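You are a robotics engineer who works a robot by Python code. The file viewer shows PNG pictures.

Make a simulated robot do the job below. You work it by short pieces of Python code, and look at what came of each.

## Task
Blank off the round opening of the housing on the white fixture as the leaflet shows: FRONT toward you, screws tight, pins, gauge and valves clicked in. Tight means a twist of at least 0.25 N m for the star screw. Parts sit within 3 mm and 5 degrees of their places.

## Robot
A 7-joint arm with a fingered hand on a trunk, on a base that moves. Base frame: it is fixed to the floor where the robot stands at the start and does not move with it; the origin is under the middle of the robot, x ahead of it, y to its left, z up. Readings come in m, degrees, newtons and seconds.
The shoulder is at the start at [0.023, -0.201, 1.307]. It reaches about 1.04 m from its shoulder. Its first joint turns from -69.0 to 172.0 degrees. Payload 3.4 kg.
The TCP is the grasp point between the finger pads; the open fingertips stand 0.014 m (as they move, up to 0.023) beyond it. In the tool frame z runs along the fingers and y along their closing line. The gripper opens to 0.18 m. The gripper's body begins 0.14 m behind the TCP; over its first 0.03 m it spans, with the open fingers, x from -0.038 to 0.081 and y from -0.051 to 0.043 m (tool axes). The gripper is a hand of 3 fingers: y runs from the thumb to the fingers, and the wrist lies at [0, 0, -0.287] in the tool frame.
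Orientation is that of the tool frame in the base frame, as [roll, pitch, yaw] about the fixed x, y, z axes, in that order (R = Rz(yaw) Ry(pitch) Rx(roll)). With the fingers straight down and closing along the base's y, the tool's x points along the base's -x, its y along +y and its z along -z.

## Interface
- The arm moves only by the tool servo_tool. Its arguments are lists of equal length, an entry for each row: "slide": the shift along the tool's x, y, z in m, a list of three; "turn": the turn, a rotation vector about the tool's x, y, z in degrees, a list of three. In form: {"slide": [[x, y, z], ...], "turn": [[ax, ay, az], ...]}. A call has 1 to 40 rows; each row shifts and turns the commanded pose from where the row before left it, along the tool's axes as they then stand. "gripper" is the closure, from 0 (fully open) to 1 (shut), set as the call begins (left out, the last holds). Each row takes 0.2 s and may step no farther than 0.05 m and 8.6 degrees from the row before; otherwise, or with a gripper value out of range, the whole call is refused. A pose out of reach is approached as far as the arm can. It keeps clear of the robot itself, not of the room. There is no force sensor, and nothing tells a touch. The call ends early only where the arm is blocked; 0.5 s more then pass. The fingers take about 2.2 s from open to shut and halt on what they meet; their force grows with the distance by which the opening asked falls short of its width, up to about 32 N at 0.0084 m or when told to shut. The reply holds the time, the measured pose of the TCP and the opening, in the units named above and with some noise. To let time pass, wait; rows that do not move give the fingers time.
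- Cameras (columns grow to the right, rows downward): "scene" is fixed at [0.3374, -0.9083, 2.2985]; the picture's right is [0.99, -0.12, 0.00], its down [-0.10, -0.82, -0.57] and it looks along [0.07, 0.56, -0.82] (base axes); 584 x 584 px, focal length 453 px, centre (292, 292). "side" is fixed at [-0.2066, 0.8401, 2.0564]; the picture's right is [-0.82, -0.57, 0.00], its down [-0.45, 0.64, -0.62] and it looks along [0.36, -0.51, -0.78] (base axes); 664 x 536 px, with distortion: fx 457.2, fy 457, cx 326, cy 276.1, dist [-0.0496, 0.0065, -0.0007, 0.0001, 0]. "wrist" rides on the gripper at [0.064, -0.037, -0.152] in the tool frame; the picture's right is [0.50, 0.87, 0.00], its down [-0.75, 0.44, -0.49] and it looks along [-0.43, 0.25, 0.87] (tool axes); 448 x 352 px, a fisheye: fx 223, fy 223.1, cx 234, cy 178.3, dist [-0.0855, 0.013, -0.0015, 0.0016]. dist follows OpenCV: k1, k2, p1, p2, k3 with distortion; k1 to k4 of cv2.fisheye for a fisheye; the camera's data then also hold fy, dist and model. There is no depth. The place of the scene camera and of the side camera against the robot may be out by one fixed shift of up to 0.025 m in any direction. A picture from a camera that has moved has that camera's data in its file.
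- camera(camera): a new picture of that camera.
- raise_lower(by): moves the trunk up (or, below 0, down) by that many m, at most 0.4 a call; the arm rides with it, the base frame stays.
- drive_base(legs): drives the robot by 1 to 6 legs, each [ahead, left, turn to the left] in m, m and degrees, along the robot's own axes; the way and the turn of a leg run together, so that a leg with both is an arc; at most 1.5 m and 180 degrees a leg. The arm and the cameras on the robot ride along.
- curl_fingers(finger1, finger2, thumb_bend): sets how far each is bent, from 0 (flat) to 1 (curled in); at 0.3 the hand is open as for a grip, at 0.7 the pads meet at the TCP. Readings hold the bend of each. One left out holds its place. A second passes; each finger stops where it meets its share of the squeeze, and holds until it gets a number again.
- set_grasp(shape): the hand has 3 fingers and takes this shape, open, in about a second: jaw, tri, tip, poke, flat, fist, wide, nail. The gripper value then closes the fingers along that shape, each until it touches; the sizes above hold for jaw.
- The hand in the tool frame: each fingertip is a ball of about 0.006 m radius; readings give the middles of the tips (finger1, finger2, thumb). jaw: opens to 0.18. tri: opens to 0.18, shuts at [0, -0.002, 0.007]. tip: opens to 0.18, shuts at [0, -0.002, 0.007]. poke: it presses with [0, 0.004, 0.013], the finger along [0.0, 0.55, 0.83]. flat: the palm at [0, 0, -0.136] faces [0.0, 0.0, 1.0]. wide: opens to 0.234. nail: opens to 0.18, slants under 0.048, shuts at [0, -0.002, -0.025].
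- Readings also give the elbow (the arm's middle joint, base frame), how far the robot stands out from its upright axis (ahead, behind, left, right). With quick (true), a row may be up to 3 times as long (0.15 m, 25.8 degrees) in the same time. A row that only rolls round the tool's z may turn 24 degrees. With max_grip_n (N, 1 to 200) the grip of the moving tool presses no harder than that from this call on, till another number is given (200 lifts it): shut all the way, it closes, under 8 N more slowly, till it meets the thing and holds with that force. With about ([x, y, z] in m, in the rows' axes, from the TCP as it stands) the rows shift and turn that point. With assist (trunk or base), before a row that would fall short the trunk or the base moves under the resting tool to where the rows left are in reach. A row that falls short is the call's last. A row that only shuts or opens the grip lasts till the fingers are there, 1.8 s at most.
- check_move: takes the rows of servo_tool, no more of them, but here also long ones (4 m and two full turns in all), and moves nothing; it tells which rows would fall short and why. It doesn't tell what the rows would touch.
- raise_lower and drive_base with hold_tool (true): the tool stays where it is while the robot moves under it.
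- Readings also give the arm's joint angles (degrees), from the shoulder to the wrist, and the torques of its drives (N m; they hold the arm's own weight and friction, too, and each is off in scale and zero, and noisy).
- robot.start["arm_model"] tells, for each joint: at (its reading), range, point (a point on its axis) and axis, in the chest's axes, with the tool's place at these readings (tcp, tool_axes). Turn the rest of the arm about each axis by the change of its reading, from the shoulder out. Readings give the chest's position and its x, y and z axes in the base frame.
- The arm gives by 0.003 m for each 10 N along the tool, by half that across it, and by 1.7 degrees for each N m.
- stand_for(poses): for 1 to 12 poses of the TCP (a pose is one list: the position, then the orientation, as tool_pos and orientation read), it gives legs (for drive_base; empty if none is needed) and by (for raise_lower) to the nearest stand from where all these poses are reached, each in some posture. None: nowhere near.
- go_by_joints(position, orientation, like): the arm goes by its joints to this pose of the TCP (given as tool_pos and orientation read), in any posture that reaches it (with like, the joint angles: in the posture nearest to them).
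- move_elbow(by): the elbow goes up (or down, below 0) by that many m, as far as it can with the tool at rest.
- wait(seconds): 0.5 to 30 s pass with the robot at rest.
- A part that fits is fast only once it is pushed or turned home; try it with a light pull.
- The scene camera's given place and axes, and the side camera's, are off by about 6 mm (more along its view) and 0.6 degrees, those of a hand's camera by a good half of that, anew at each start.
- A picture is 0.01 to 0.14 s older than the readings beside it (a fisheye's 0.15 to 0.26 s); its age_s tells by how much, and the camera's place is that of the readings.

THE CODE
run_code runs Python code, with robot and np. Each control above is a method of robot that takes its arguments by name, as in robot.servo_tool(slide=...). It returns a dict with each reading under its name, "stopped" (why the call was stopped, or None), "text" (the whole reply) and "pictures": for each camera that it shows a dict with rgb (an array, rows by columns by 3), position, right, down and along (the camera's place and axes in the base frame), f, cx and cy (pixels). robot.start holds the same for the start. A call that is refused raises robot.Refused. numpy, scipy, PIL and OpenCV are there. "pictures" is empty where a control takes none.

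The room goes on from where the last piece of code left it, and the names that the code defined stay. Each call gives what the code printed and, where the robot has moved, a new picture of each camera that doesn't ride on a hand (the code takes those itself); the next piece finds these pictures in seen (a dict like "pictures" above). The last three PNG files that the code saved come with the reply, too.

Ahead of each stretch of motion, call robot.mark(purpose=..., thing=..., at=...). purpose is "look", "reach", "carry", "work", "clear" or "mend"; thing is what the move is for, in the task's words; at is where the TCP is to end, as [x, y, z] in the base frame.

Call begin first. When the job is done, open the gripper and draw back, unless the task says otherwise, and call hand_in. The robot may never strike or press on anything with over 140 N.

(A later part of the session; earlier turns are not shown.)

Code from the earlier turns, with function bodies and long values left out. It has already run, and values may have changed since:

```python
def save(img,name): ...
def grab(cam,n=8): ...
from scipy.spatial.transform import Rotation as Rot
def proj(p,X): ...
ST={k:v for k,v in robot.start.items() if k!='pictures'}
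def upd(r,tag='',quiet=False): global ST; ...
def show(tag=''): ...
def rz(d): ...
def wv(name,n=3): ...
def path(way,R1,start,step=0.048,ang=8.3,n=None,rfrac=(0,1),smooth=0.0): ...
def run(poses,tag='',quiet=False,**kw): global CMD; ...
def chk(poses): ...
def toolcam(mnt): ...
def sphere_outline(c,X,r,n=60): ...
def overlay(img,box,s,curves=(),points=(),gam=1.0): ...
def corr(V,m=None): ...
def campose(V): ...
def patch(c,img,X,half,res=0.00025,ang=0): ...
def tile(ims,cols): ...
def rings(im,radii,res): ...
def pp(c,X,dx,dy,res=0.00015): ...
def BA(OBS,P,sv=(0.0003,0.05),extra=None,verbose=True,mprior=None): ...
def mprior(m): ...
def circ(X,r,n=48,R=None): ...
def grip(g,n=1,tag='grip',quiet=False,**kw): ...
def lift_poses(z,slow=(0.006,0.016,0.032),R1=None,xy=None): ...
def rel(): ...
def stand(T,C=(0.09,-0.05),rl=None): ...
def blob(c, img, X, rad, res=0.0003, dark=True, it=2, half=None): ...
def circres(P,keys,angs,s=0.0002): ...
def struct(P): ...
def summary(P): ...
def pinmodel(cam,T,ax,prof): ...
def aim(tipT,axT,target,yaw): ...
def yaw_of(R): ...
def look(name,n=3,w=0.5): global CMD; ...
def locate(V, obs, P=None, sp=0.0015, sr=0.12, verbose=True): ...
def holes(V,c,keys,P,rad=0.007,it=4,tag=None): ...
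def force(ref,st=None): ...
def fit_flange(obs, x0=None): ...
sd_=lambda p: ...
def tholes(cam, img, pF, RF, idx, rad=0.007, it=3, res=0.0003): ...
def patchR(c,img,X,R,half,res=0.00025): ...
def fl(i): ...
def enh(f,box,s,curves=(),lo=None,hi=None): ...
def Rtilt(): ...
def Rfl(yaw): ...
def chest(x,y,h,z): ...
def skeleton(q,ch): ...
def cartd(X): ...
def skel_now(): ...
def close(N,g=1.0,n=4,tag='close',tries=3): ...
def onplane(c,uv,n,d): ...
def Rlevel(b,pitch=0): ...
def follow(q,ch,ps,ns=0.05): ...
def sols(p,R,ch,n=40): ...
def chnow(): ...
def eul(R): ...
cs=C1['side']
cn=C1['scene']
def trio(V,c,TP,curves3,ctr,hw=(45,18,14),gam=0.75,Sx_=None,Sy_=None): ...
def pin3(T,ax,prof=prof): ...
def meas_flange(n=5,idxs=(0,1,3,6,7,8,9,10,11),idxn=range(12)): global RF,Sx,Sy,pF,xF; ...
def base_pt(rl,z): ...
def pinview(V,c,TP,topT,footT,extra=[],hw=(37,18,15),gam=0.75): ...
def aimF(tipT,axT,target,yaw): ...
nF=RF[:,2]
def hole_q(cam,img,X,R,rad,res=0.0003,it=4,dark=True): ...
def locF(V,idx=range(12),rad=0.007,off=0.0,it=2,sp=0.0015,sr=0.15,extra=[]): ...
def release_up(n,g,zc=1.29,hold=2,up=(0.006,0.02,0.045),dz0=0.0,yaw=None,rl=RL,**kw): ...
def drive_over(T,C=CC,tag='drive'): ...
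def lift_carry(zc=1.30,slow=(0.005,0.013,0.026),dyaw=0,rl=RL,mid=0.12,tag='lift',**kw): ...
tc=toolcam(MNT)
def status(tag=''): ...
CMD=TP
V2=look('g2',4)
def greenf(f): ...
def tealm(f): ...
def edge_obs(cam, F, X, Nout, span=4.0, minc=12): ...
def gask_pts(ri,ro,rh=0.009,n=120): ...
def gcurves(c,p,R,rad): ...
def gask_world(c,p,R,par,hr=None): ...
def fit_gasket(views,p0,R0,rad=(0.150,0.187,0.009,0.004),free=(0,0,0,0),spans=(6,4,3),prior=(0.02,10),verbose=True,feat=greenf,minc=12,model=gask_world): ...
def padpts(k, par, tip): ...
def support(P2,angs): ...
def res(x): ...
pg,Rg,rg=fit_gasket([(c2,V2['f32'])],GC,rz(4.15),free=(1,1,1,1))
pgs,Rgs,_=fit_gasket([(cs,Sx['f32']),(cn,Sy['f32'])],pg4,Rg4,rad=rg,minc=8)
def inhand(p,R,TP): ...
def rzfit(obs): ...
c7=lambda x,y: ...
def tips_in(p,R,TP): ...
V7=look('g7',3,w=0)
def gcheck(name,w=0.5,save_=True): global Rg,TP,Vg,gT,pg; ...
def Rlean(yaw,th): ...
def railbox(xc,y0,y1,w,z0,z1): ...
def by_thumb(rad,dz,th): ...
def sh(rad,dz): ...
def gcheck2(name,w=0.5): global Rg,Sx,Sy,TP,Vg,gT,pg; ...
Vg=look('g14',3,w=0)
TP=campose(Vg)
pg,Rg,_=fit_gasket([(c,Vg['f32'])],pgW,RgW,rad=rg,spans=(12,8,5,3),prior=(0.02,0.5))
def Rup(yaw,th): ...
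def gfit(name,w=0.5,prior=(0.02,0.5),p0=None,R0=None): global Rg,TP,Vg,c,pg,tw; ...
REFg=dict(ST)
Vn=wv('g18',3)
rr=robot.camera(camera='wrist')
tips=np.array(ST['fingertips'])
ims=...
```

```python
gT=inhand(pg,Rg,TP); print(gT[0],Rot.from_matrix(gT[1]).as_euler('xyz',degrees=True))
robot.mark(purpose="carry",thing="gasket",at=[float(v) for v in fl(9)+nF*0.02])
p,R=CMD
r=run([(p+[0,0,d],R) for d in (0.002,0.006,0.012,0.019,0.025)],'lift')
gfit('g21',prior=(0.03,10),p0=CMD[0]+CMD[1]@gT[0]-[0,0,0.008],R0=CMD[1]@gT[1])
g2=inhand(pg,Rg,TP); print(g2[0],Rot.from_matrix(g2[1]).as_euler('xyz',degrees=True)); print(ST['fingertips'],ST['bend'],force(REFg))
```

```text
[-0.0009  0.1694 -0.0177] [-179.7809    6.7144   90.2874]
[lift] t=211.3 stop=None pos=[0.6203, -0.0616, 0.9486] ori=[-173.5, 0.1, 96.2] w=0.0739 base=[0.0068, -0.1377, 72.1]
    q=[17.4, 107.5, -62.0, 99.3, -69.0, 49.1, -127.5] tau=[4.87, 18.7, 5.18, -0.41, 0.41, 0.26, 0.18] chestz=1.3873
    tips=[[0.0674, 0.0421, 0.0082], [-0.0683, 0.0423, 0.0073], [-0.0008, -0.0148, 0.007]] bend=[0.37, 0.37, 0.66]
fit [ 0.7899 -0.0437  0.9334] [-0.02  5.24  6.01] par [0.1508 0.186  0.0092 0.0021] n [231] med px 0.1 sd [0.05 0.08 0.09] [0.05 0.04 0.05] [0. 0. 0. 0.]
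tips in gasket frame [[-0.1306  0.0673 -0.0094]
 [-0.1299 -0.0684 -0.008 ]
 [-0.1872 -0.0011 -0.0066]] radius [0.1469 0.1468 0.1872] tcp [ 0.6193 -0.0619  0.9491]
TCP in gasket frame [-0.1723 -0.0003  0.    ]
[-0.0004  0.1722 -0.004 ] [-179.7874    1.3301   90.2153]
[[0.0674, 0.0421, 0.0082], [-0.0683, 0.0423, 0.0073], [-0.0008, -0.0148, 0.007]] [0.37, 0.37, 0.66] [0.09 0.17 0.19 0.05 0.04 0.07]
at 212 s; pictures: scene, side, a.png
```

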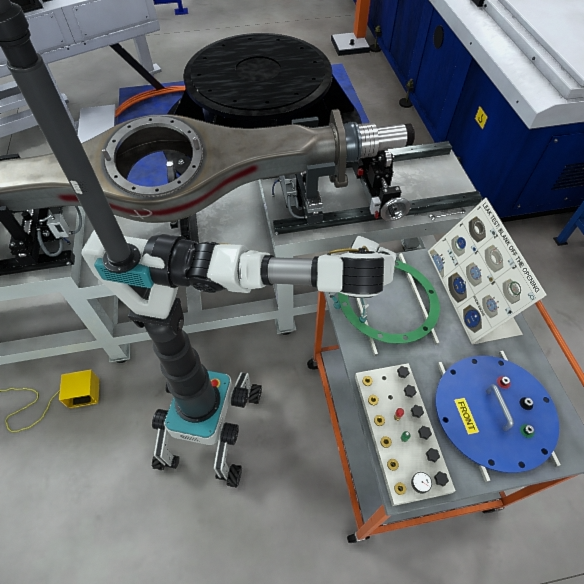

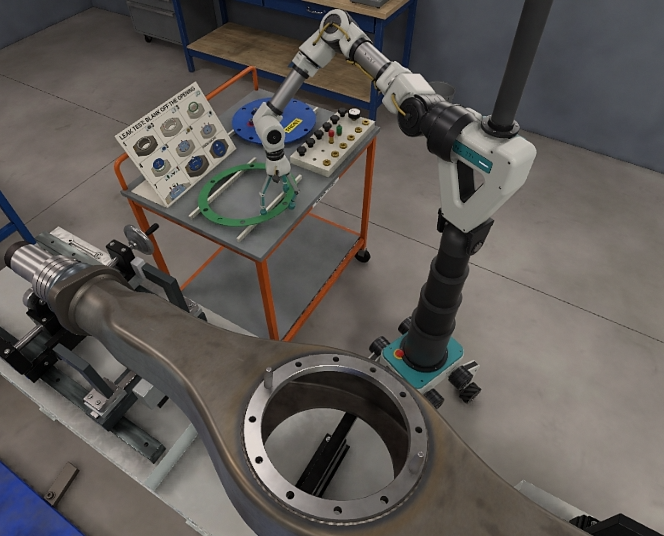

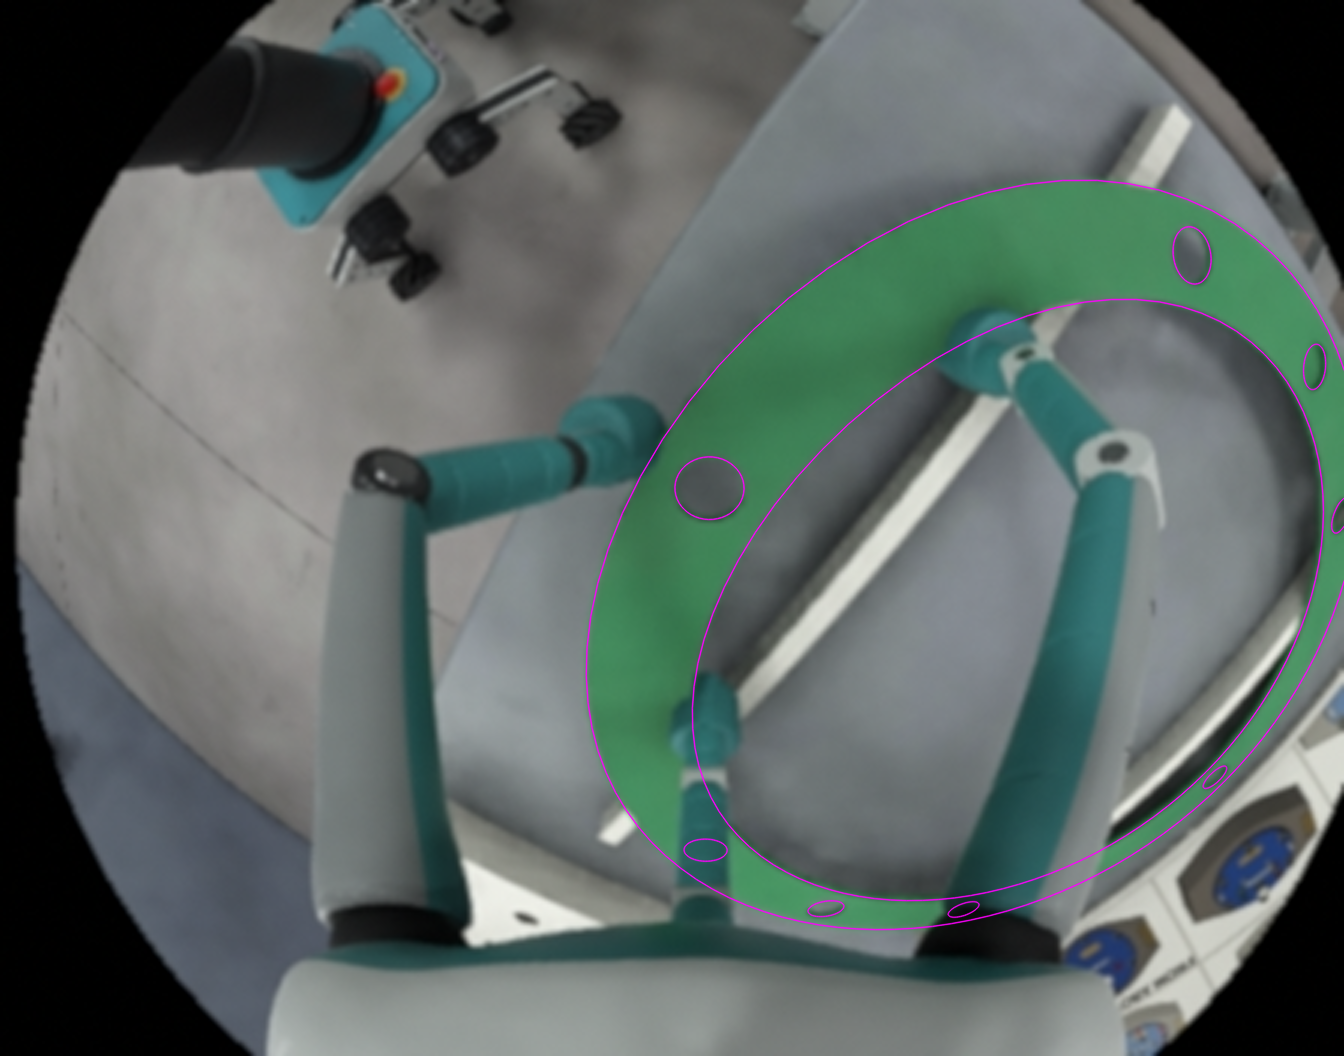

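```python
RZ=lambda a:Rot.from_euler('z',a,degrees=True).as_matrix()
def RB(th,yaw=276.0): return Rlean(yaw,th)@RZ(-120)
q=np.array(ST['joint angles']); ch=chnow()
for th in (38,45,50):
    ps=path([[0.60,-0.063,0.922]],RB(th),CMD)
    q1,m,e,Q=follow(q,ch,ps); print(th,len(ps),q1.round(0),round(m),round(e,4))
    print(chk(ps)[:200])
    for rl,th2,z in (((0.34,-0.52),th,1.32),((0.34,-0.52),30,1.32),((0.38,-0.56),30,1.32)):
        ps2=path([[0.60,-0.063,1.1],base_pt(rl,z)],RB(th2),ps[-1])
        q2,m,e,Q=follow(q1,ch,ps2); print('   ',rl,th2,q2.round(0),round(m),round(e,4))
print(rel())
```

```text
38 10 [ 13.  86. -53.  64. -52.  84. -92.] 31 0.0
every row is in reach
fingertips at the last pose, as now bent (base frame): [[0.658, -0.059, 0.867], [0.573, -0.137, 0.938], [0.589, -0.051, 0.921]]
    (0.34, -0.52) 38 [-10. 120. -16.  66. -28. 110. -81.] 5 0.0
    (0.34, -0.52) 30 [ -4. 123. -20.  73. -31. 103. -79.] 12 0.0
    (0.38, -0.56) 30 [-20. 123. -11.  56. -29. 108. -86.] 7 0.0
45 10 [ 17.  79. -53.  53. -54.  95. -95.] 20 0.0
every row is in reach
fingertips at the last pose, as now bent (base frame): [[0.651, -0.06, 0.86], [0.575, -0.137, 0.942], [0.589, -0.051, 0.922]]
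    (0.34, -0.52) 45 [ 88.  76. -58.  46. -72. 115. -62.] 0 0.194
    (0.34, -0.52) 30 [ -3. 121. -18.  72. -34. 105. -77.] 10 0.0
    (0.38, -0.56) 30 [-20. 121.  -7.  56. -32. 110. -84.] 5 0.0
50 10 [ 22.  75. -55.  44. -56. 103. -98.] 12 0.0
every row is in reach
fingertips at the last pose, as now bent (base frame): [[0.645, -0.06, 0.856], [0.577, -0.136, 0.945], [0.589, -0.051, 0.923]]
    (0.34, -0.52) 50 [ 92.  74. -68.  40. -68. 115. -65.] 0 0.2025
    (0.34, -0.52) 30 [ -2. 118. -14.  72. -37. 106. -75.] 8 0.0
    (0.38, -0.56) 30 [-21. 119.  -3.  55. -35. 111. -83.] 3 0.0
[ 0.2609 -0.5605]
at 212 s; pictures: scene, side
```

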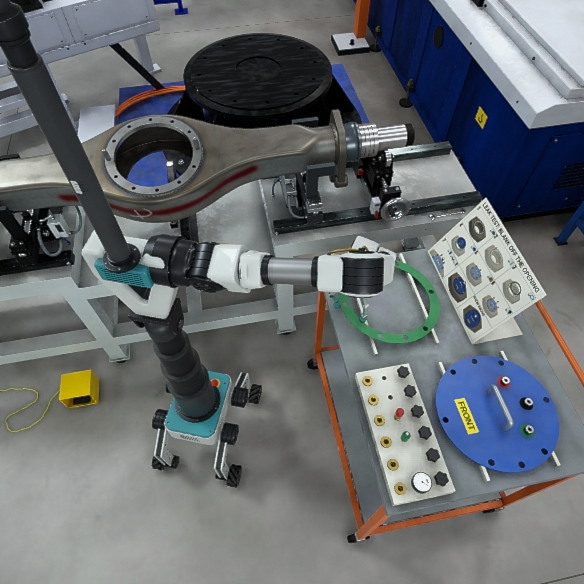

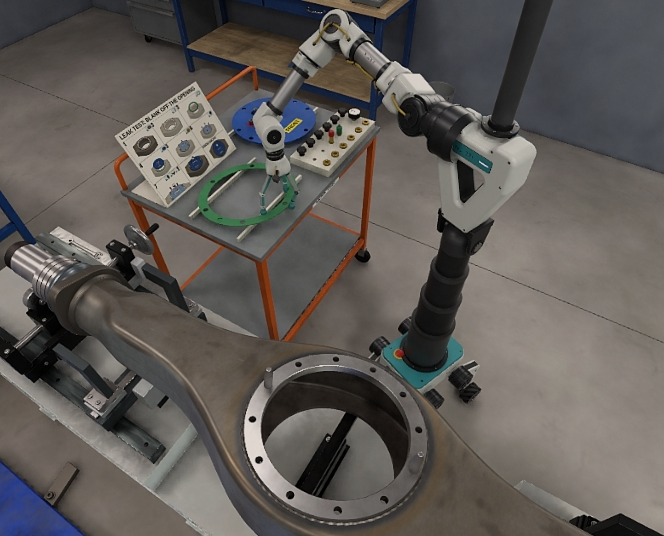

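```python
robot.mark(purpose="mend",thing="gasket (set down, grip anew: one finger under the band, two on top)",at=[0.60,-0.064,0.925])
ug=rz(5.9)@np.array([-1,0,0.]); p,R=CMD
pd=p+ug*0.023; pd[2]=0.9228
r=run([(p+(pd-p)*k,R) for k in (0.2,0.5,0.8,1.0)],'down',quiet=True)
pe=pd-ug*0.005
r=run([(pd,R),(pd-ug*0.003,R),(pe,R),(pe+[0,0,0.008],R),(pe+[0,0,0.025],R)],'letgo',quiet=True,gripper=0.2,max_grip_n=200)
ps=path([[0.628,-0.061,0.972]],RB(38),CMD)
r=run(ps,'lean',gripper=0.63)
r=upd(robot.curl_fingers(finger1=0.682),'curl')
pgW=np.array([0.767,-0.047,0.921]); RgW=rz(5.9)
gfit('g22')
Sx=grab('side',2); Sy=grab('scene',2)
o=fit_gasket([(cs,Sx['f32']),(cn,Sy['f32'])],pg,Rg,rad=rg,minc=8,spans=(3,3,3,3,3)); print(ST['fingertips'])
```

```text
[lean] t=221.3 stop=None pos=[0.627, -0.0599, 0.9718] ori=[-158.7, 32.1, 42.0] w=0.0659 base=[0.0068, -0.1377, 72.1]
    q=[14.0, 89.5, -50.1, 64.1, -52.2, 89.8, -90.6] tau=[6.07, 21.4, 5.13, -0.68, 0.59, 0.42, 0.23] chestz=1.3887
    tips=[[0.0339, 0.0203, 0.0066], [-0.0341, 0.0196, 0.0067], [-0.0001, -0.0381, 0.0076]] bend=[0.55, 0.55, 0.55]
[curl] t=222.1 stop=None pos=[0.627, -0.0601, 0.9718] ori=[-158.8, 32.1, 41.9] w=0.0311 base=[0.0068, -0.1377, 72.1]
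    q=[14.0, 89.5, -50.1, 64.1, -52.2, 89.7, -90.6] tau=[6.53, 21.09, 5.29, -1.09, 0.5, 0.54, 0.2] chestz=1.3887
    tips=[[0.0097, 0.0059, 0.0076], [-0.0341, 0.0196, 0.0067], [-0.0001, -0.0381, 0.0076]] bend=[0.68, 0.55, 0.55]
fit [ 0.7603 -0.0468  0.9202] [-0.22 -0.01  6.51] par [0.1508 0.186  0.0092 0.0021] n [116] med px 0.18 sd [0.43 0.34 0.28] [0.15 0.11 0.15] [0. 0. 0. 0.]
tips in gasket frame [[-0.1285  0.0018  0.0369]
 [-0.1529 -0.0317  0.0567]
 [-0.1522  0.0353  0.0557]] radius [0.1285 0.1561 0.1562] tcp [ 0.6281 -0.0596  0.9701]
TCP in gasket frame [-0.1328  0.0021  0.0499]
fit [ 0.7609 -0.0469  0.9198] [0.15 0.02 6.37] par [0.1508 0.186  0.0092 0.0021] n [293, 215] med px 0.12 sd [0.15 0.13 0.19] [0.08 0.07 0.09] [0. 0. 0. 0.]
[[0.0097, 0.0059, 0.0076], [-0.0341, 0.0196, 0.0067], [-0.0001, -0.0381, 0.0076]]
at 223 s; pictures: scene, side, a.png
```

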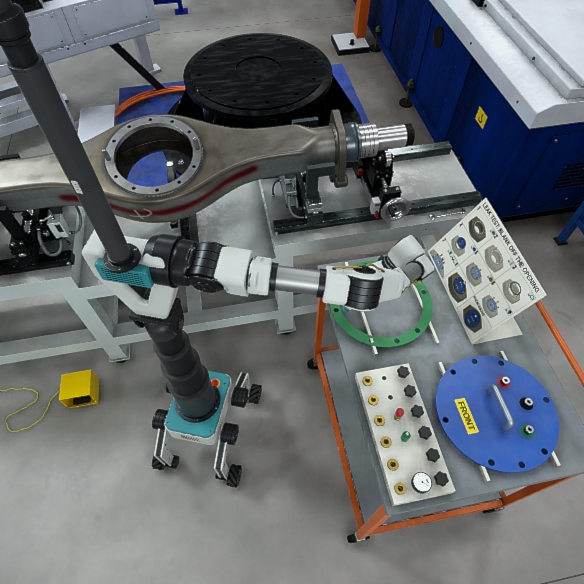

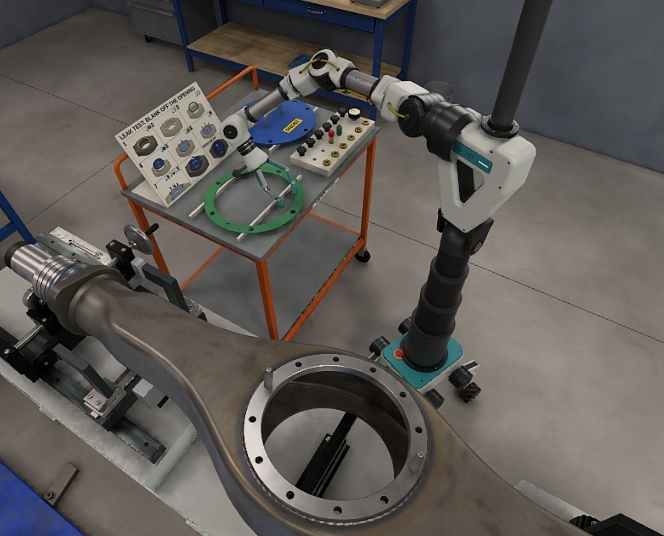

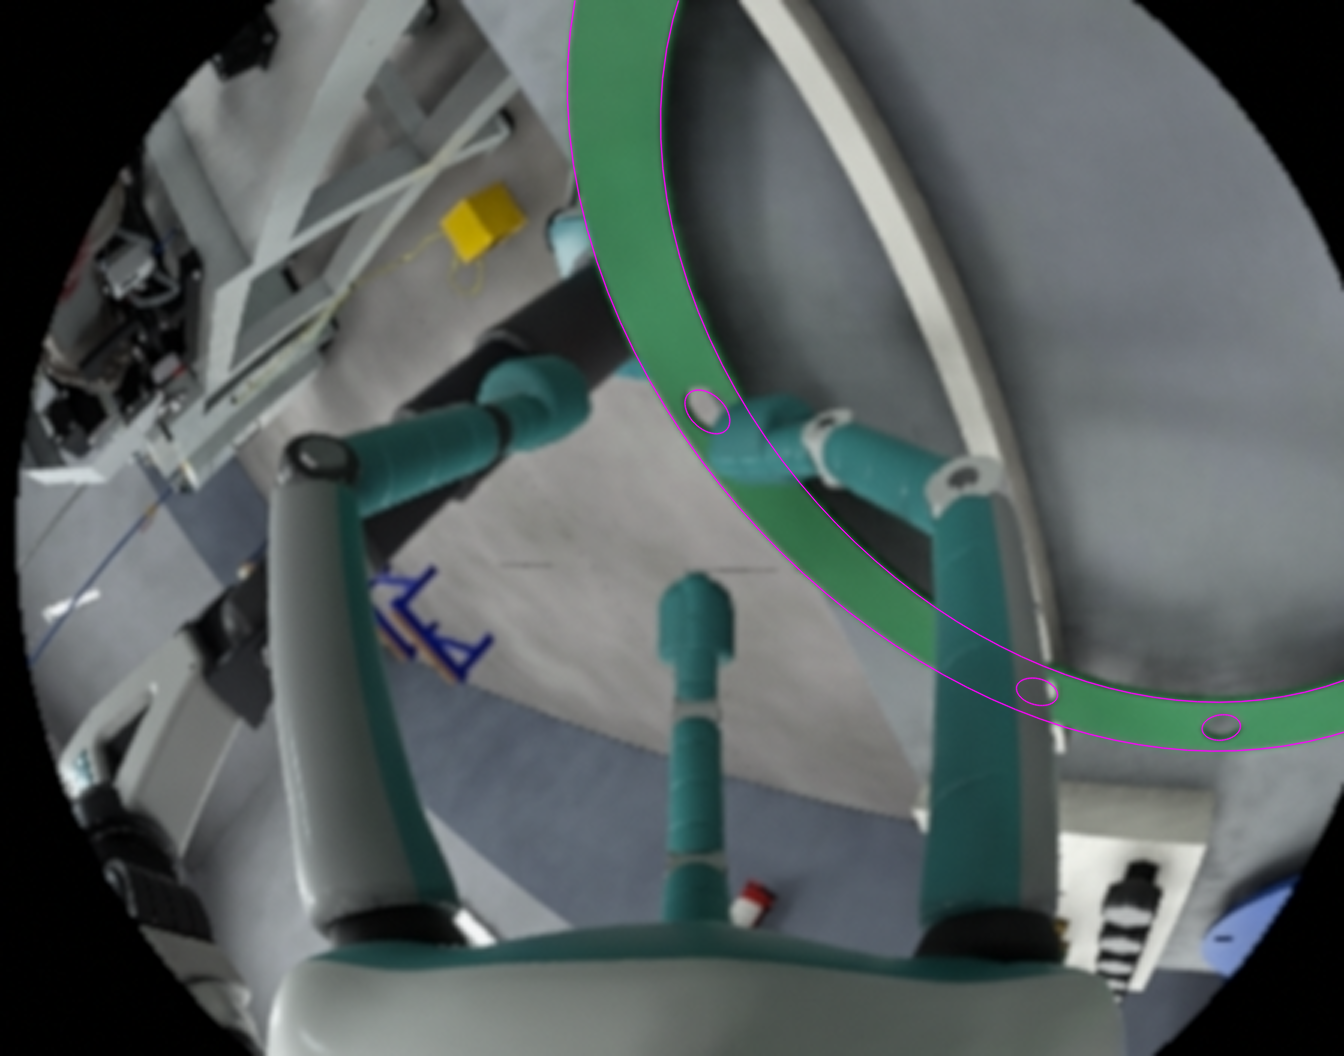

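```python
pgW=pg.copy(); RgW=rz(6.4); ug=RgW@np.array([-1,0,0.])
F1=np.array([0.0097,0.0059,0.0072])
def by_f1(rad,dz,th):
    R=RB(th,276.4); return pgW+ug*rad+[0,0,dz]-R@F1,R
REFg=dict(ST)
r=run([by_f1(0.131,0.027,38),by_f1(0.135,0.012,38),by_f1(0.138,-0.001,38),by_f1(0.140,-0.0075,38)],'entry')
gfit('g23',prior=(0.02,0.3)); print(force(REFg),ST['fingertips'])
```

```text
[entry] t=223.9 stop=None pos=[0.6161, -0.0632, 0.9267] ori=[-158.4, 32.0, 42.7] w=0.031 base=[0.0068, -0.1377, 72.1]
    q=[12.2, 86.1, -51.3, 62.8, -52.7, 86.1, -92.4] tau=[6.04, 21.24, 5.01, -0.7, 0.48, 0.46, 0.23] chestz=1.3887
    tips=[[0.0097, 0.0059, 0.0076], [-0.0341, 0.0196, 0.0067], [-0.0001, -0.0381, 0.0076]] bend=[0.68, 0.55, 0.55]
fit [ 0.7606 -0.0476  0.9208] [-0.24  0.01  6.55] par [0.1508 0.186  0.0092 0.0021] n [115] med px 0.23 sd [0.4  0.3  0.23] [0.11 0.08 0.13] [0. 0. 0. 0.]
tips in gasket frame [[-0.1411  0.0003 -0.0081]
 [-0.1651 -0.0335  0.0114]
 [-0.165   0.0334  0.011 ]] radius [0.1411 0.1685 0.1683] tcp [ 0.6161 -0.0637  0.9257]
TCP in gasket frame [-0.1453  0.0005  0.0048]
[-0.22  0.15 -0.42 -0.01  0.02  0.  ] [[0.0097, 0.0059, 0.0076], [-0.0341, 0.0196, 0.0067], [-0.0001, -0.0381, 0.0076]]
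at 224 s; pictures: scene, side, a.png
```

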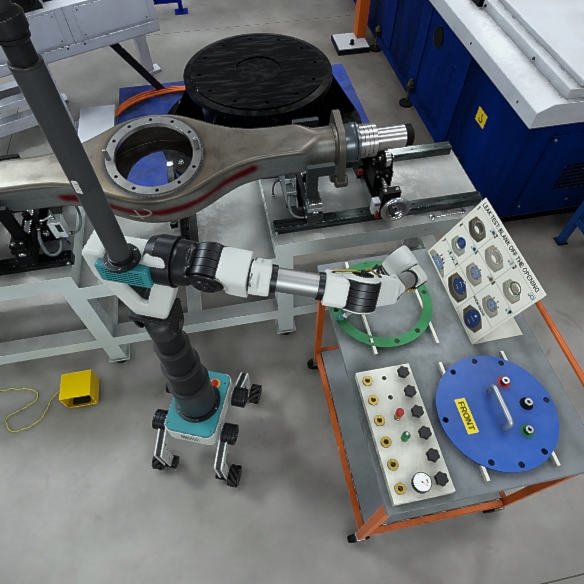

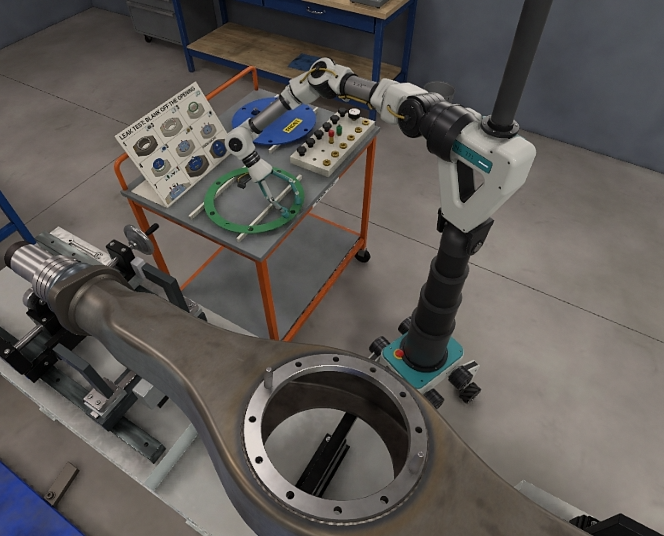

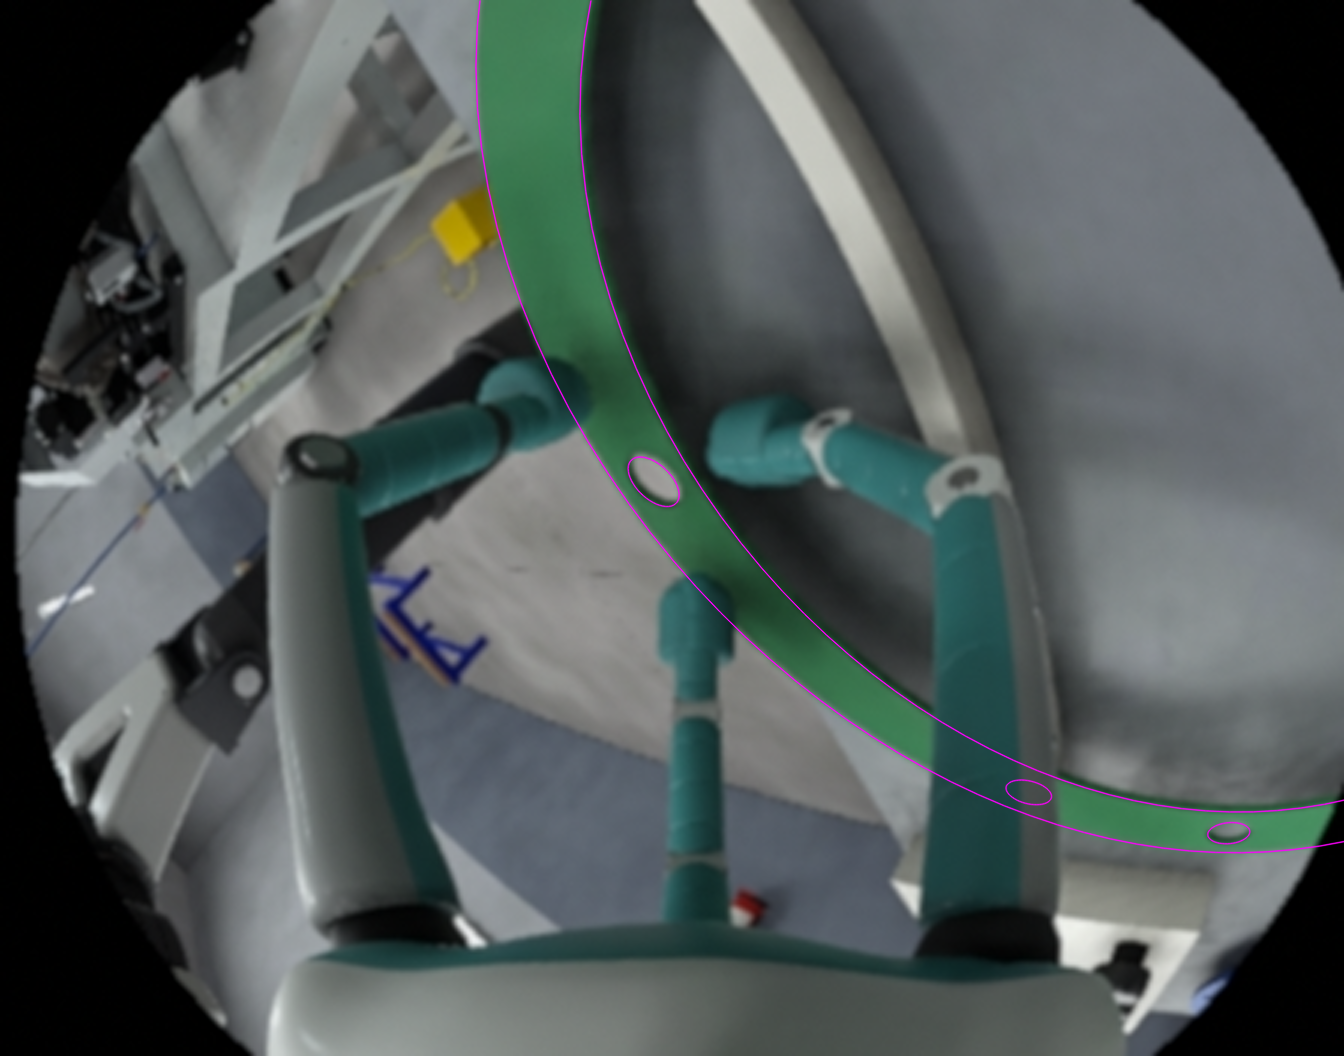

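```python
pgW=pg.copy()
r=run([by_f1(0.145,-0.0105,39),by_f1(0.152,-0.0112,41.5),by_f1(0.159,-0.0114,44),by_f1(0.164,-0.0114,46)],'shovel')
gfit('g24',prior=(0.02,0.3)); print(force(REFg),ST['fingertips'])
Sx=grab('side',2); Sy=grab('scene',2)
o=fit_gasket([(cs,Sx['f32']),(cn,Sy['f32'])],pg,Rg,rad=rg,minc=8,spans=(3,3,3,3,3))
```

```text
[shovel] t=225.8 stop=None pos=[0.5941, -0.0643, 0.9244] ori=[-152.6, 38.3, 45.9] w=0.031 base=[0.0068, -0.1377, 72.1]
    q=[13.6, 81.1, -51.2, 57.1, -52.6, 94.0, -93.6] tau=[7.1, 20.43, 4.83, -0.92, 0.45, 0.68, 0.23] chestz=1.3887
    tips=[[0.0097, 0.0059, 0.0076], [-0.0341, 0.0196, 0.0067], [-0.0001, -0.0381, 0.0076]] bend=[0.68, 0.55, 0.55]
fit [ 0.7612 -0.0461  0.9201] [-0.2  -0.03  6.52] par [0.1508 0.186  0.0092 0.0021] n [109] med px 0.23 sd [0.4  0.34 0.25] [0.1  0.07 0.14] [0. 0. 0. 0.]
tips in gasket frame [[-0.1643  0.0012 -0.0113]
 [-0.1854 -0.0326  0.0115]
 [-0.1853  0.0344  0.0108]] radius [0.1643 0.1883 0.1885] tcp [ 0.5954 -0.0636  0.9222]
TCP in gasket frame [-0.1667  0.0014  0.0022]
[ 0.64 -0.11  0.25  0.02  0.02 -0.04] [[0.0097, 0.0059, 0.0076], [-0.0341, 0.0196, 0.0067], [-0.0001, -0.0381, 0.0076]]
fit [ 0.761  -0.0471  0.9199] [-0.07  0.08  6.23] par [0.1508 0.186  0.0092 0.0021] n [271, 218] med px 0.14 sd [0.16 0.13 0.19] [0.08 0.07 0.09] [0. 0. 0. 0.]
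at 226 s; pictures: scene, side, a.png
```

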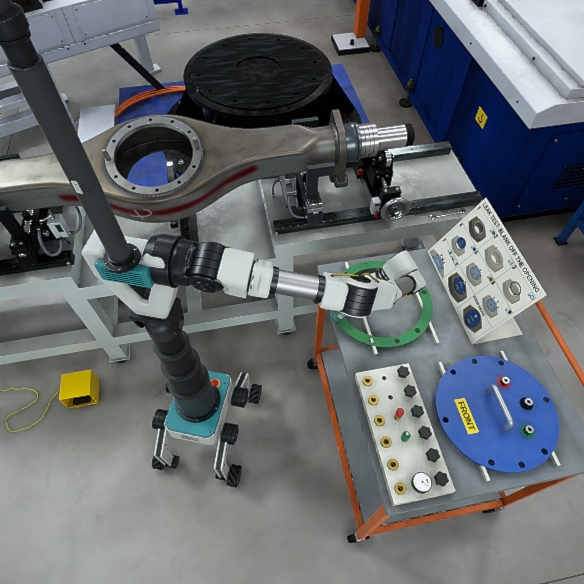

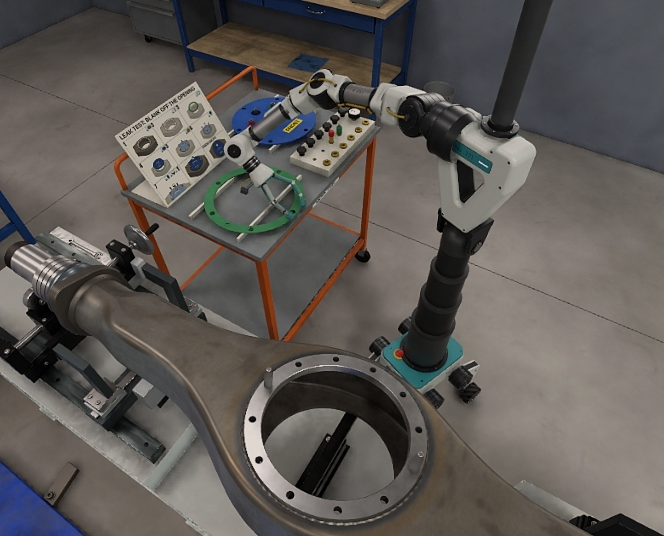

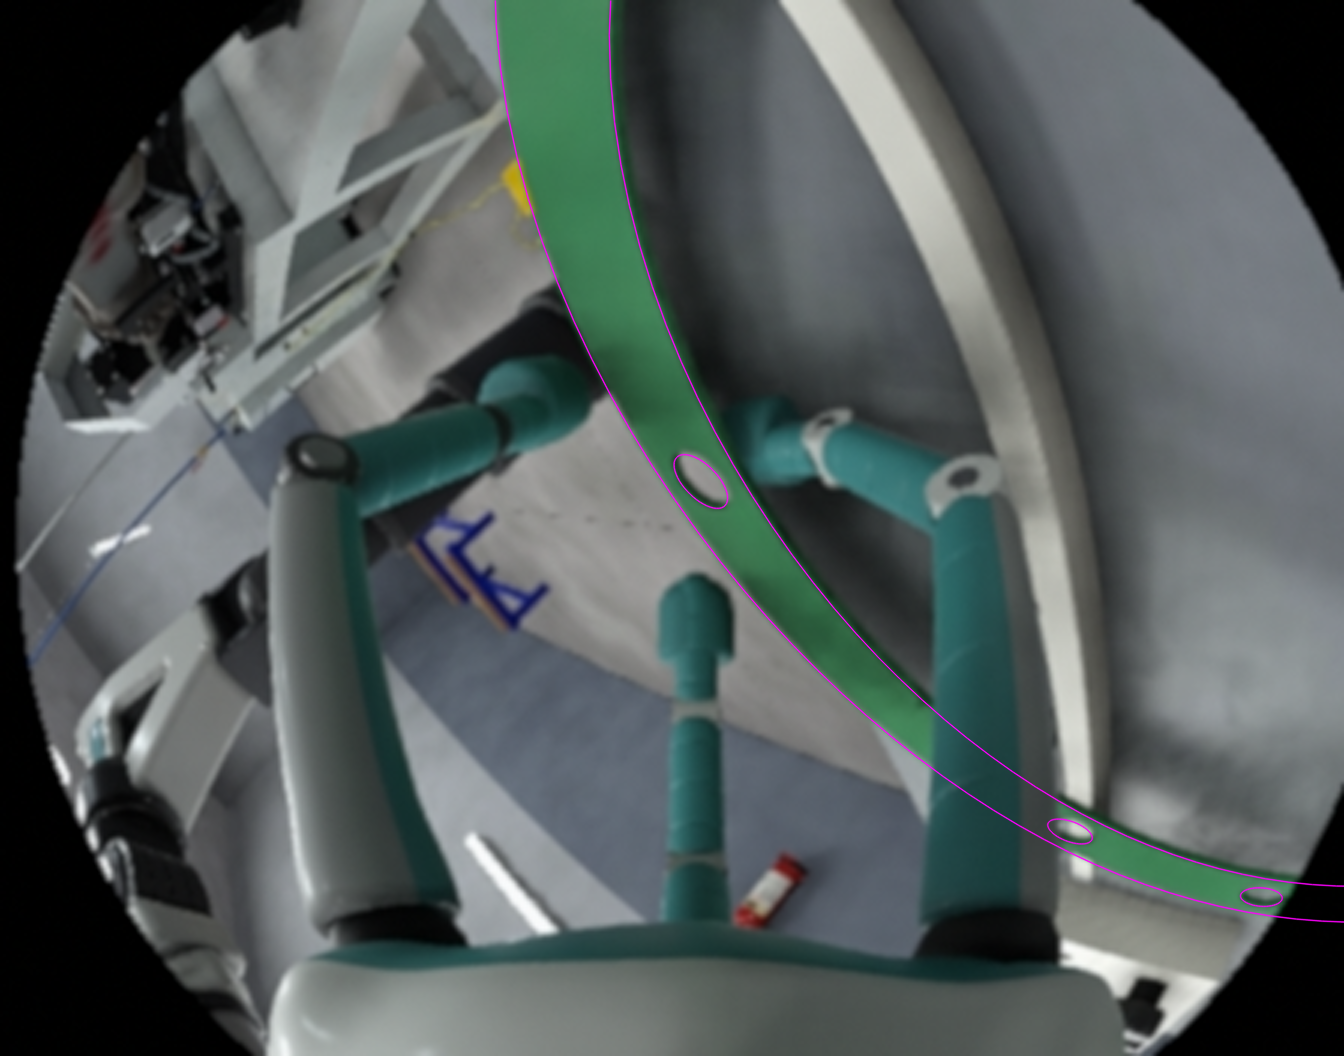

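```python
r=upd(robot.curl_fingers(finger2=0.672,thumb_bend=0.672),'curl')
def gboth(name,p0,R0,w=0.5,prior=(0.03,10)):
    global Sx,Sy,pgs,Rgs
    gfit(name,w=w,prior=prior,p0=p0,R0=R0); print(ST['fingertips'],ST['bend'])
    Sx=grab('side',2); Sy=grab('scene',2)
    pgs,Rgs,_=fit_gasket([(cs,Sx['f32']),(cn,Sy['f32'])],pg,Rg,rad=rg,minc=8,spans=(3,3,3,3,3))
    g2=inhand(pg,Rg,TP); print('tilt rel',round(np.degrees(np.arccos(-g2[1][2,2])),1))
gboth('g25',pg,Rg); print(force(REFg))
```

```text
[curl] t=227.6 stop=None pos=[0.5951, -0.0649, 0.924] ori=[-152.6, 38.5, 46.0] w=0.0025 base=[0.0068, -0.1377, 72.1]
    q=[13.9, 80.7, -51.2, 56.4, -52.9, 94.6, -93.8] tau=[7.09, 19.68, 4.77, -0.72, 0.38, 0.44, 0.19] chestz=1.3887
    tips=[[0.0088, 0.0049, 0.0072], [-0.0094, 0.0039, 0.0053], [0.0006, -0.0102, 0.0057]] bend=[0.68, 0.69, 0.68]
fit [ 0.7659 -0.0494  0.9207] [-0.34 -0.07  5.28] par [0.1508 0.186  0.0092 0.0021] n [107] med px 0.28 sd [0.4  0.39 0.27] [0.12 0.08 0.16] [0. 0. 0. 0.]
tips in gasket frame [[-0.171   0.0008 -0.0073]
 [-0.1839 -0.0191  0.0045]
 [-0.1866  0.0208  0.0049]] radius [0.171  0.1848 0.1877] tcp [ 0.5949 -0.0641  0.9233]
TCP in gasket frame [-0.1716  0.0011  0.0028]
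[[0.0065, 0.0042, 0.0066], [-0.0186, 0.0123, 0.0079], [0.0, -0.0231, 0.0092]] [0.7, 0.63, 0.64]
fit [ 0.7667 -0.0506  0.9199] [0.01 0.07 5.31] par [0.1508 0.186  0.0092 0.0021] n [272, 209] med px 0.14 sd [0.16 0.13 0.18] [0.07 0.08 0.1 ] [0. 0. 0. 0.]
tilt rel 46.3
[-0.1   0.3   0.11  0.05  0.06 -0.02]
at 228 s; pictures: scene, side, a.png
```

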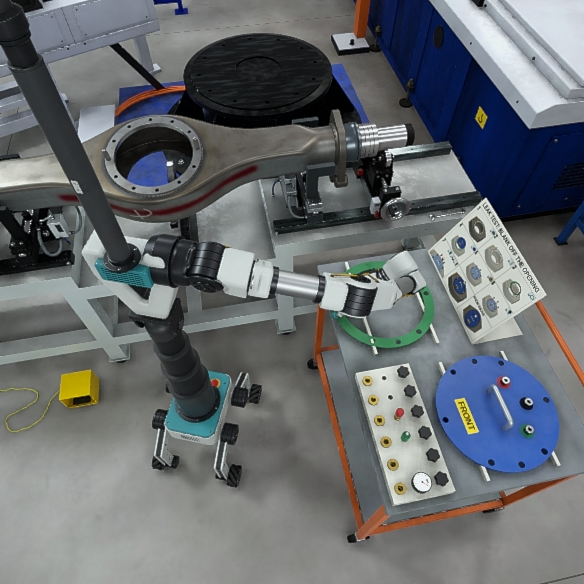

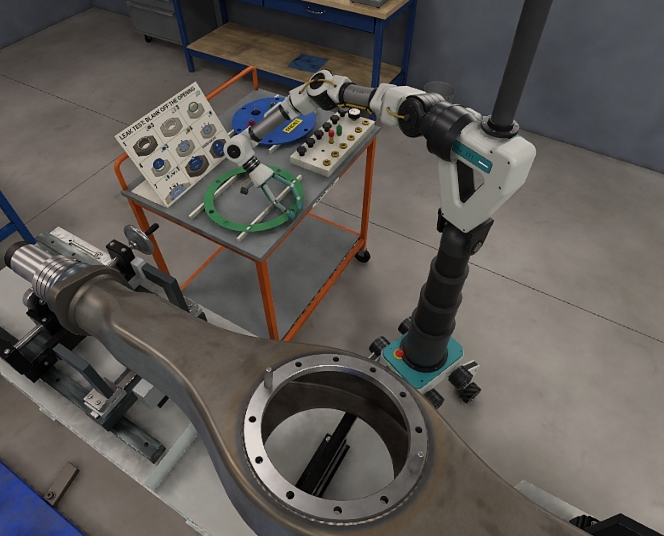

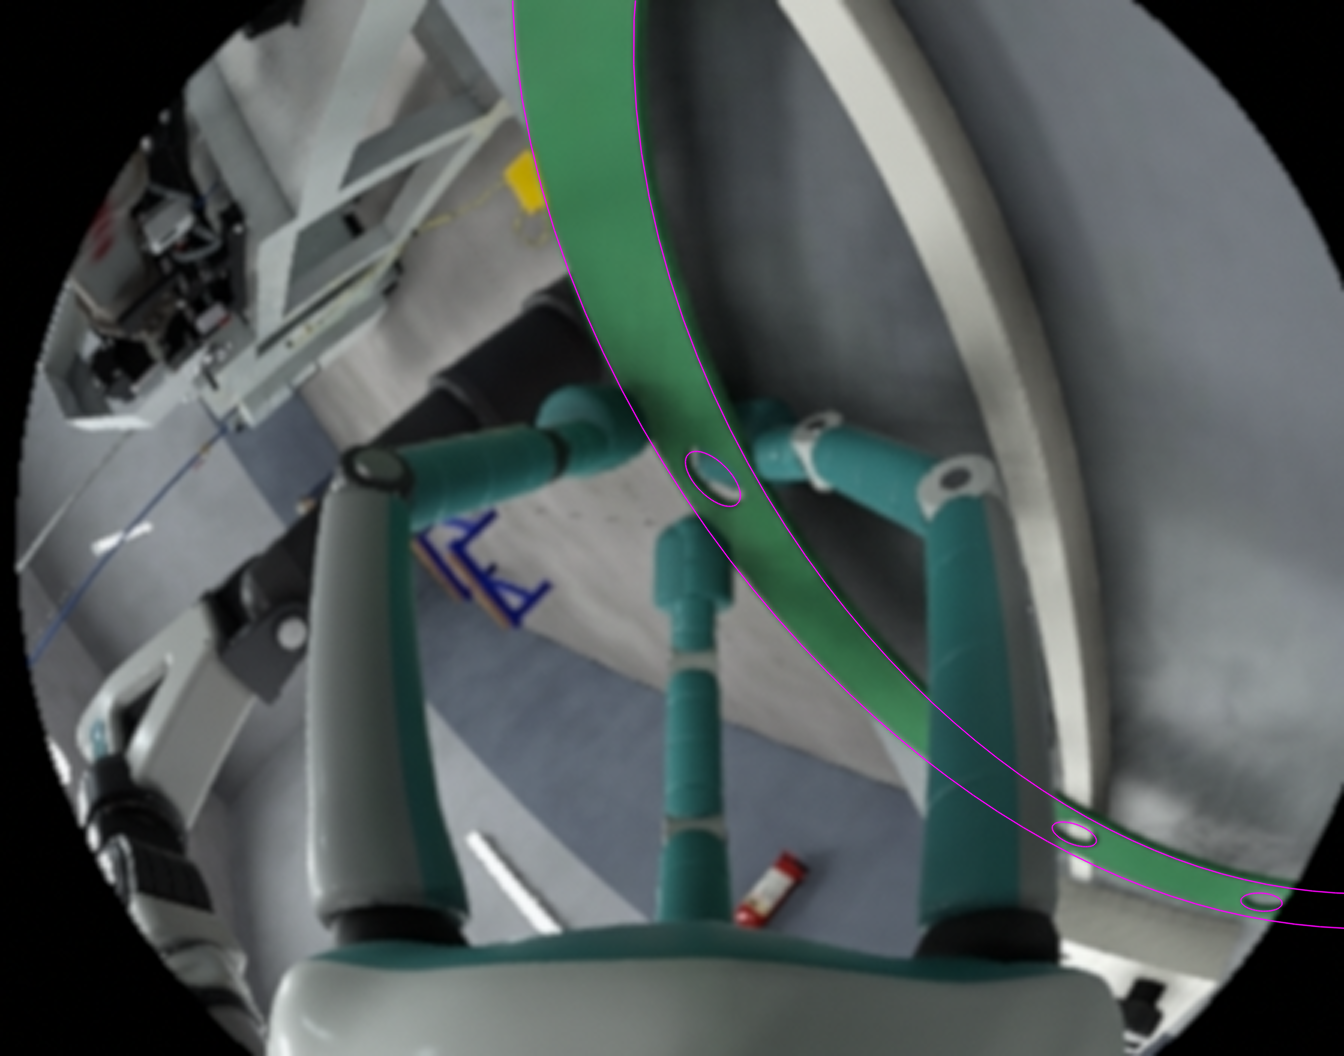

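```python
for k in range(2):
    r=upd(robot.wait(seconds=0.5),'wait',True); print(ST['time_s'],ST['fingertips'],ST['bend'],ST['grip_width'])
gboth('g26',pg,Rg,w=0)
```

```text
228.6 [[0.0103, 0.0068, 0.0078], [-0.0132, 0.012, 0.0082], [-0.0005, -0.0104, 0.0091]] [0.67, 0.65, 0.69] 0.0061
229.1 [[0.0103, 0.0068, 0.0078], [-0.0132, 0.012, 0.0082], [-0.0005, -0.0104, 0.0091]] [0.67, 0.65, 0.69] 0.0061
fit [ 0.7691 -0.0516  0.9247] [-0.14 -2.37  5.06] par [0.1508 0.186  0.0092 0.0021] n [105] med px 0.3 sd [0.44 0.4  0.31] [0.13 0.08 0.17] [0. 0. 0. 0.]
tips in gasket frame [[-0.1718  0.0016 -0.0077]
 [-0.1835 -0.0149  0.0053]
 [-0.1849  0.0108  0.0049]] radius [0.1718 0.1841 0.1852] tcp [ 0.5954 -0.0646  0.9242]
TCP in gasket frame [-0.1741  0.0023  0.0067]
[[0.0103, 0.0068, 0.0078], [-0.0132, 0.012, 0.0082], [-0.0005, -0.0104, 0.0091]] [0.67, 0.65, 0.69]
fit [ 0.769  -0.0513  0.9236] [-0.07 -2.26  4.74] par [0.1508 0.186  0.0092 0.0021] n [280, 210] med px 0.13 sd [0.16 0.13 0.18] [0.07 0.08 0.09] [0. 0. 0. 0.]
tilt rel 48.6
at 229 s; pictures: scene, side, a.png
```

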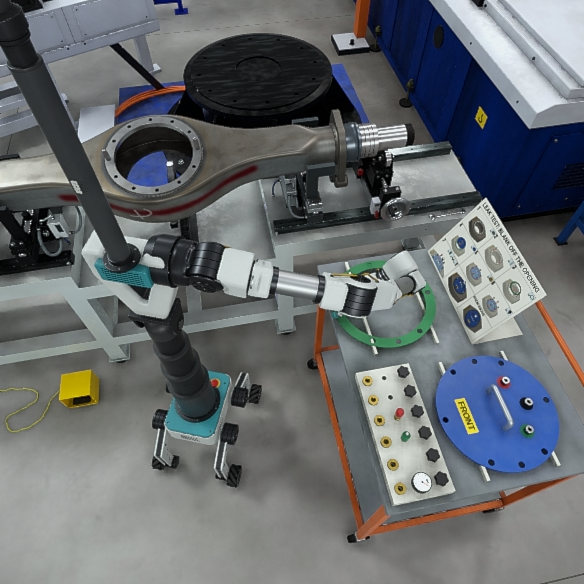

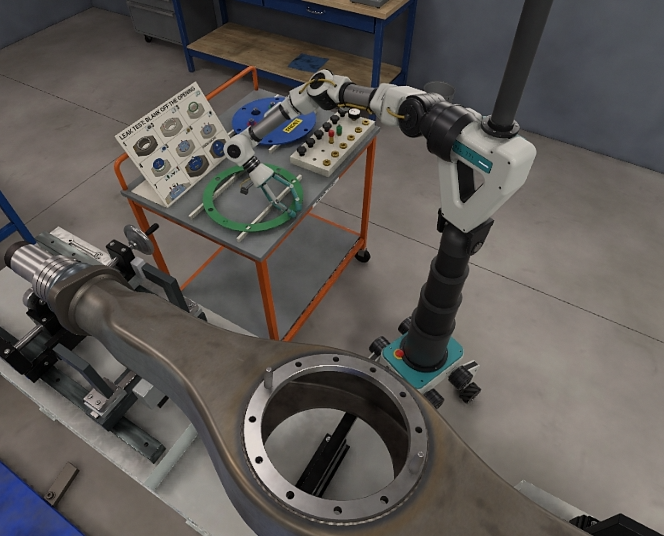

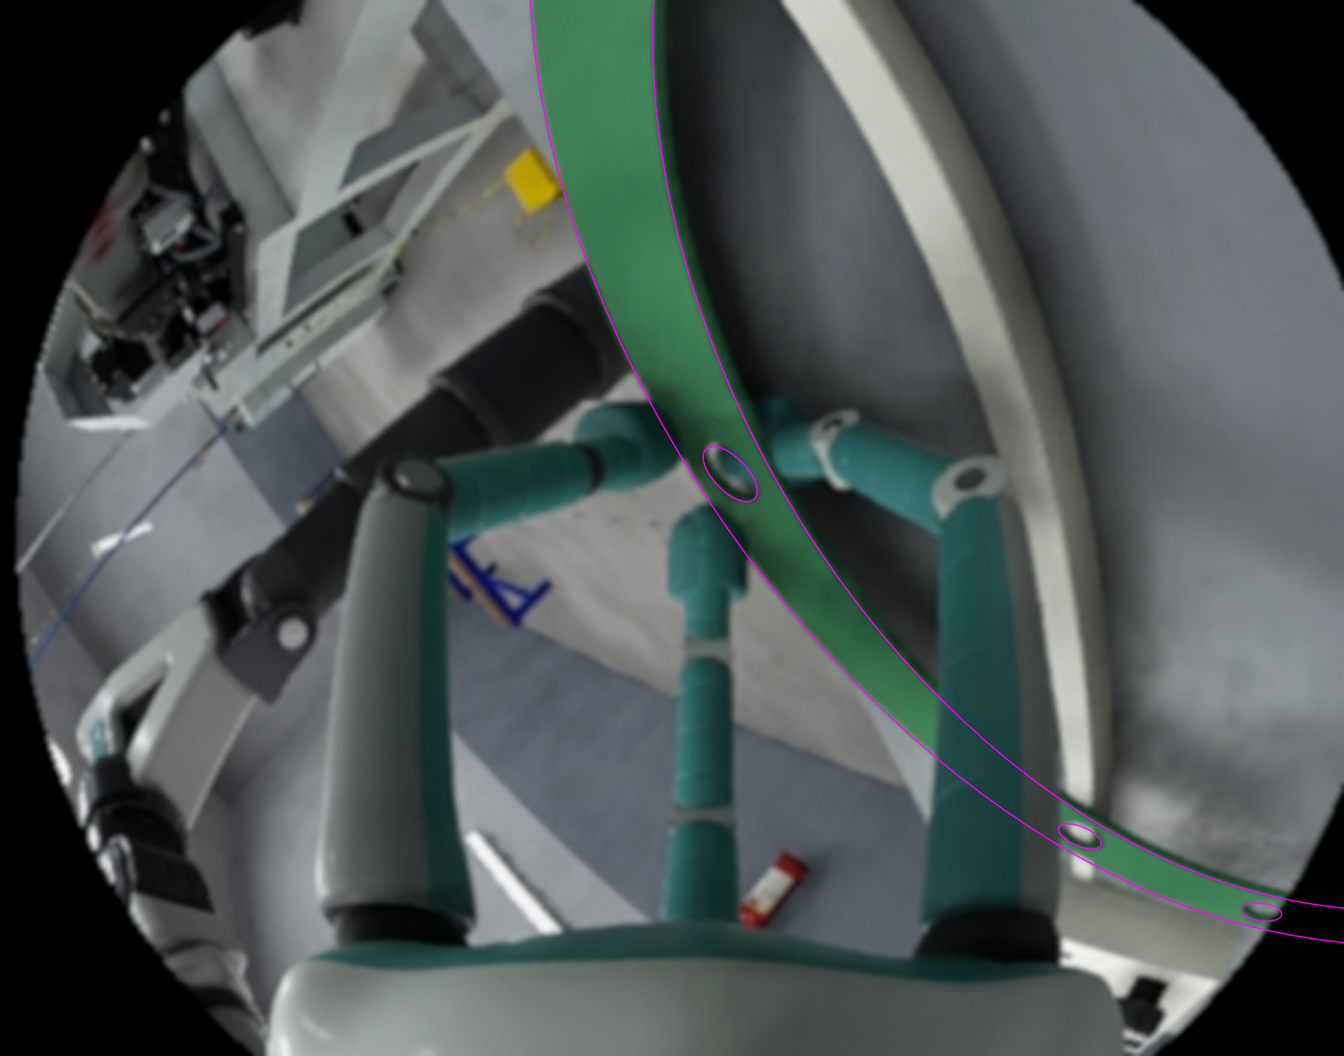

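```python
gT=inhand(pg,Rg,TP)
robot.mark(purpose="carry",thing="gasket",at=[float(v) for v in fl(9)+nF*0.025])
p,R=CMD; ax=rz(5.5)@np.array([0,-1,0.])
def tilt(a): return Rot.from_rotvec(ax*np.radians(a)).as_matrix()
r=run([(p+[0,0,d],tilt(a)@R) for d,a in ((0.002,0.3),(0.006,1),(0.013,2),(0.021,3),(0.03,4))],'lift')
gboth('g27',CMD[0]+CMD[1]@gT[0]-[0,0,0.008],tilt(-3)@CMD[1]@gT[1]); print(force(REFg))
```

```text
[lift] t=230.7 stop=None pos=[0.5944, -0.0647, 0.9546] ori=[-155.7, 35.6, 44.2] w=0.0089 base=[0.0068, -0.1377, 72.1]
    q=[11.2, 88.5, -51.1, 66.5, -49.5, 88.7, -90.9] tau=[6.8, 21.01, 6.14, -1.16, 0.68, 0.69, 0.15] chestz=1.3886
    tips=[[0.0109, 0.0029, 0.0081], [-0.0131, 0.0082, 0.0076], [0.0002, -0.0178, 0.0051]] bend=[0.68, 0.66, 0.63]
fit [ 0.7685 -0.065   0.9499] [ 6.88  0.26 -0.6 ] par [0.1508 0.186  0.0092 0.0021] n [113] med px 0.22 sd [0.33 0.3  0.26] [0.11 0.09 0.12] [0. 0. 0. 0.]
tips in gasket frame [[-0.1743 -0.0014 -0.0064]
 [-0.1844 -0.0149  0.0036]
 [-0.188   0.0128  0.001 ]] radius [0.1743 0.185  0.1884] tcp [ 0.5938 -0.0631  0.9541]
TCP in gasket frame [-0.1748  0.0005  0.0034]
[[0.0057, 0.0041, 0.0071], [-0.0134, 0.0084, 0.0089], [0.0001, -0.0162, 0.0084]] [0.69, 0.65, 0.67]
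fit [ 0.769  -0.0744  0.9471] [ 9.07  1.17 -3.34] par [0.1508 0.186  0.0092 0.0021] n [259, 214] med px 0.14 sd [0.16 0.13 0.19] [0.07 0.07 0.1 ] [0. 0. 0. 0.]
tilt rel 43.3
[-0.4   0.1  -0.99  0.02  0.04  0.01]
at 231 s; pictures: scene, side, a.png
```

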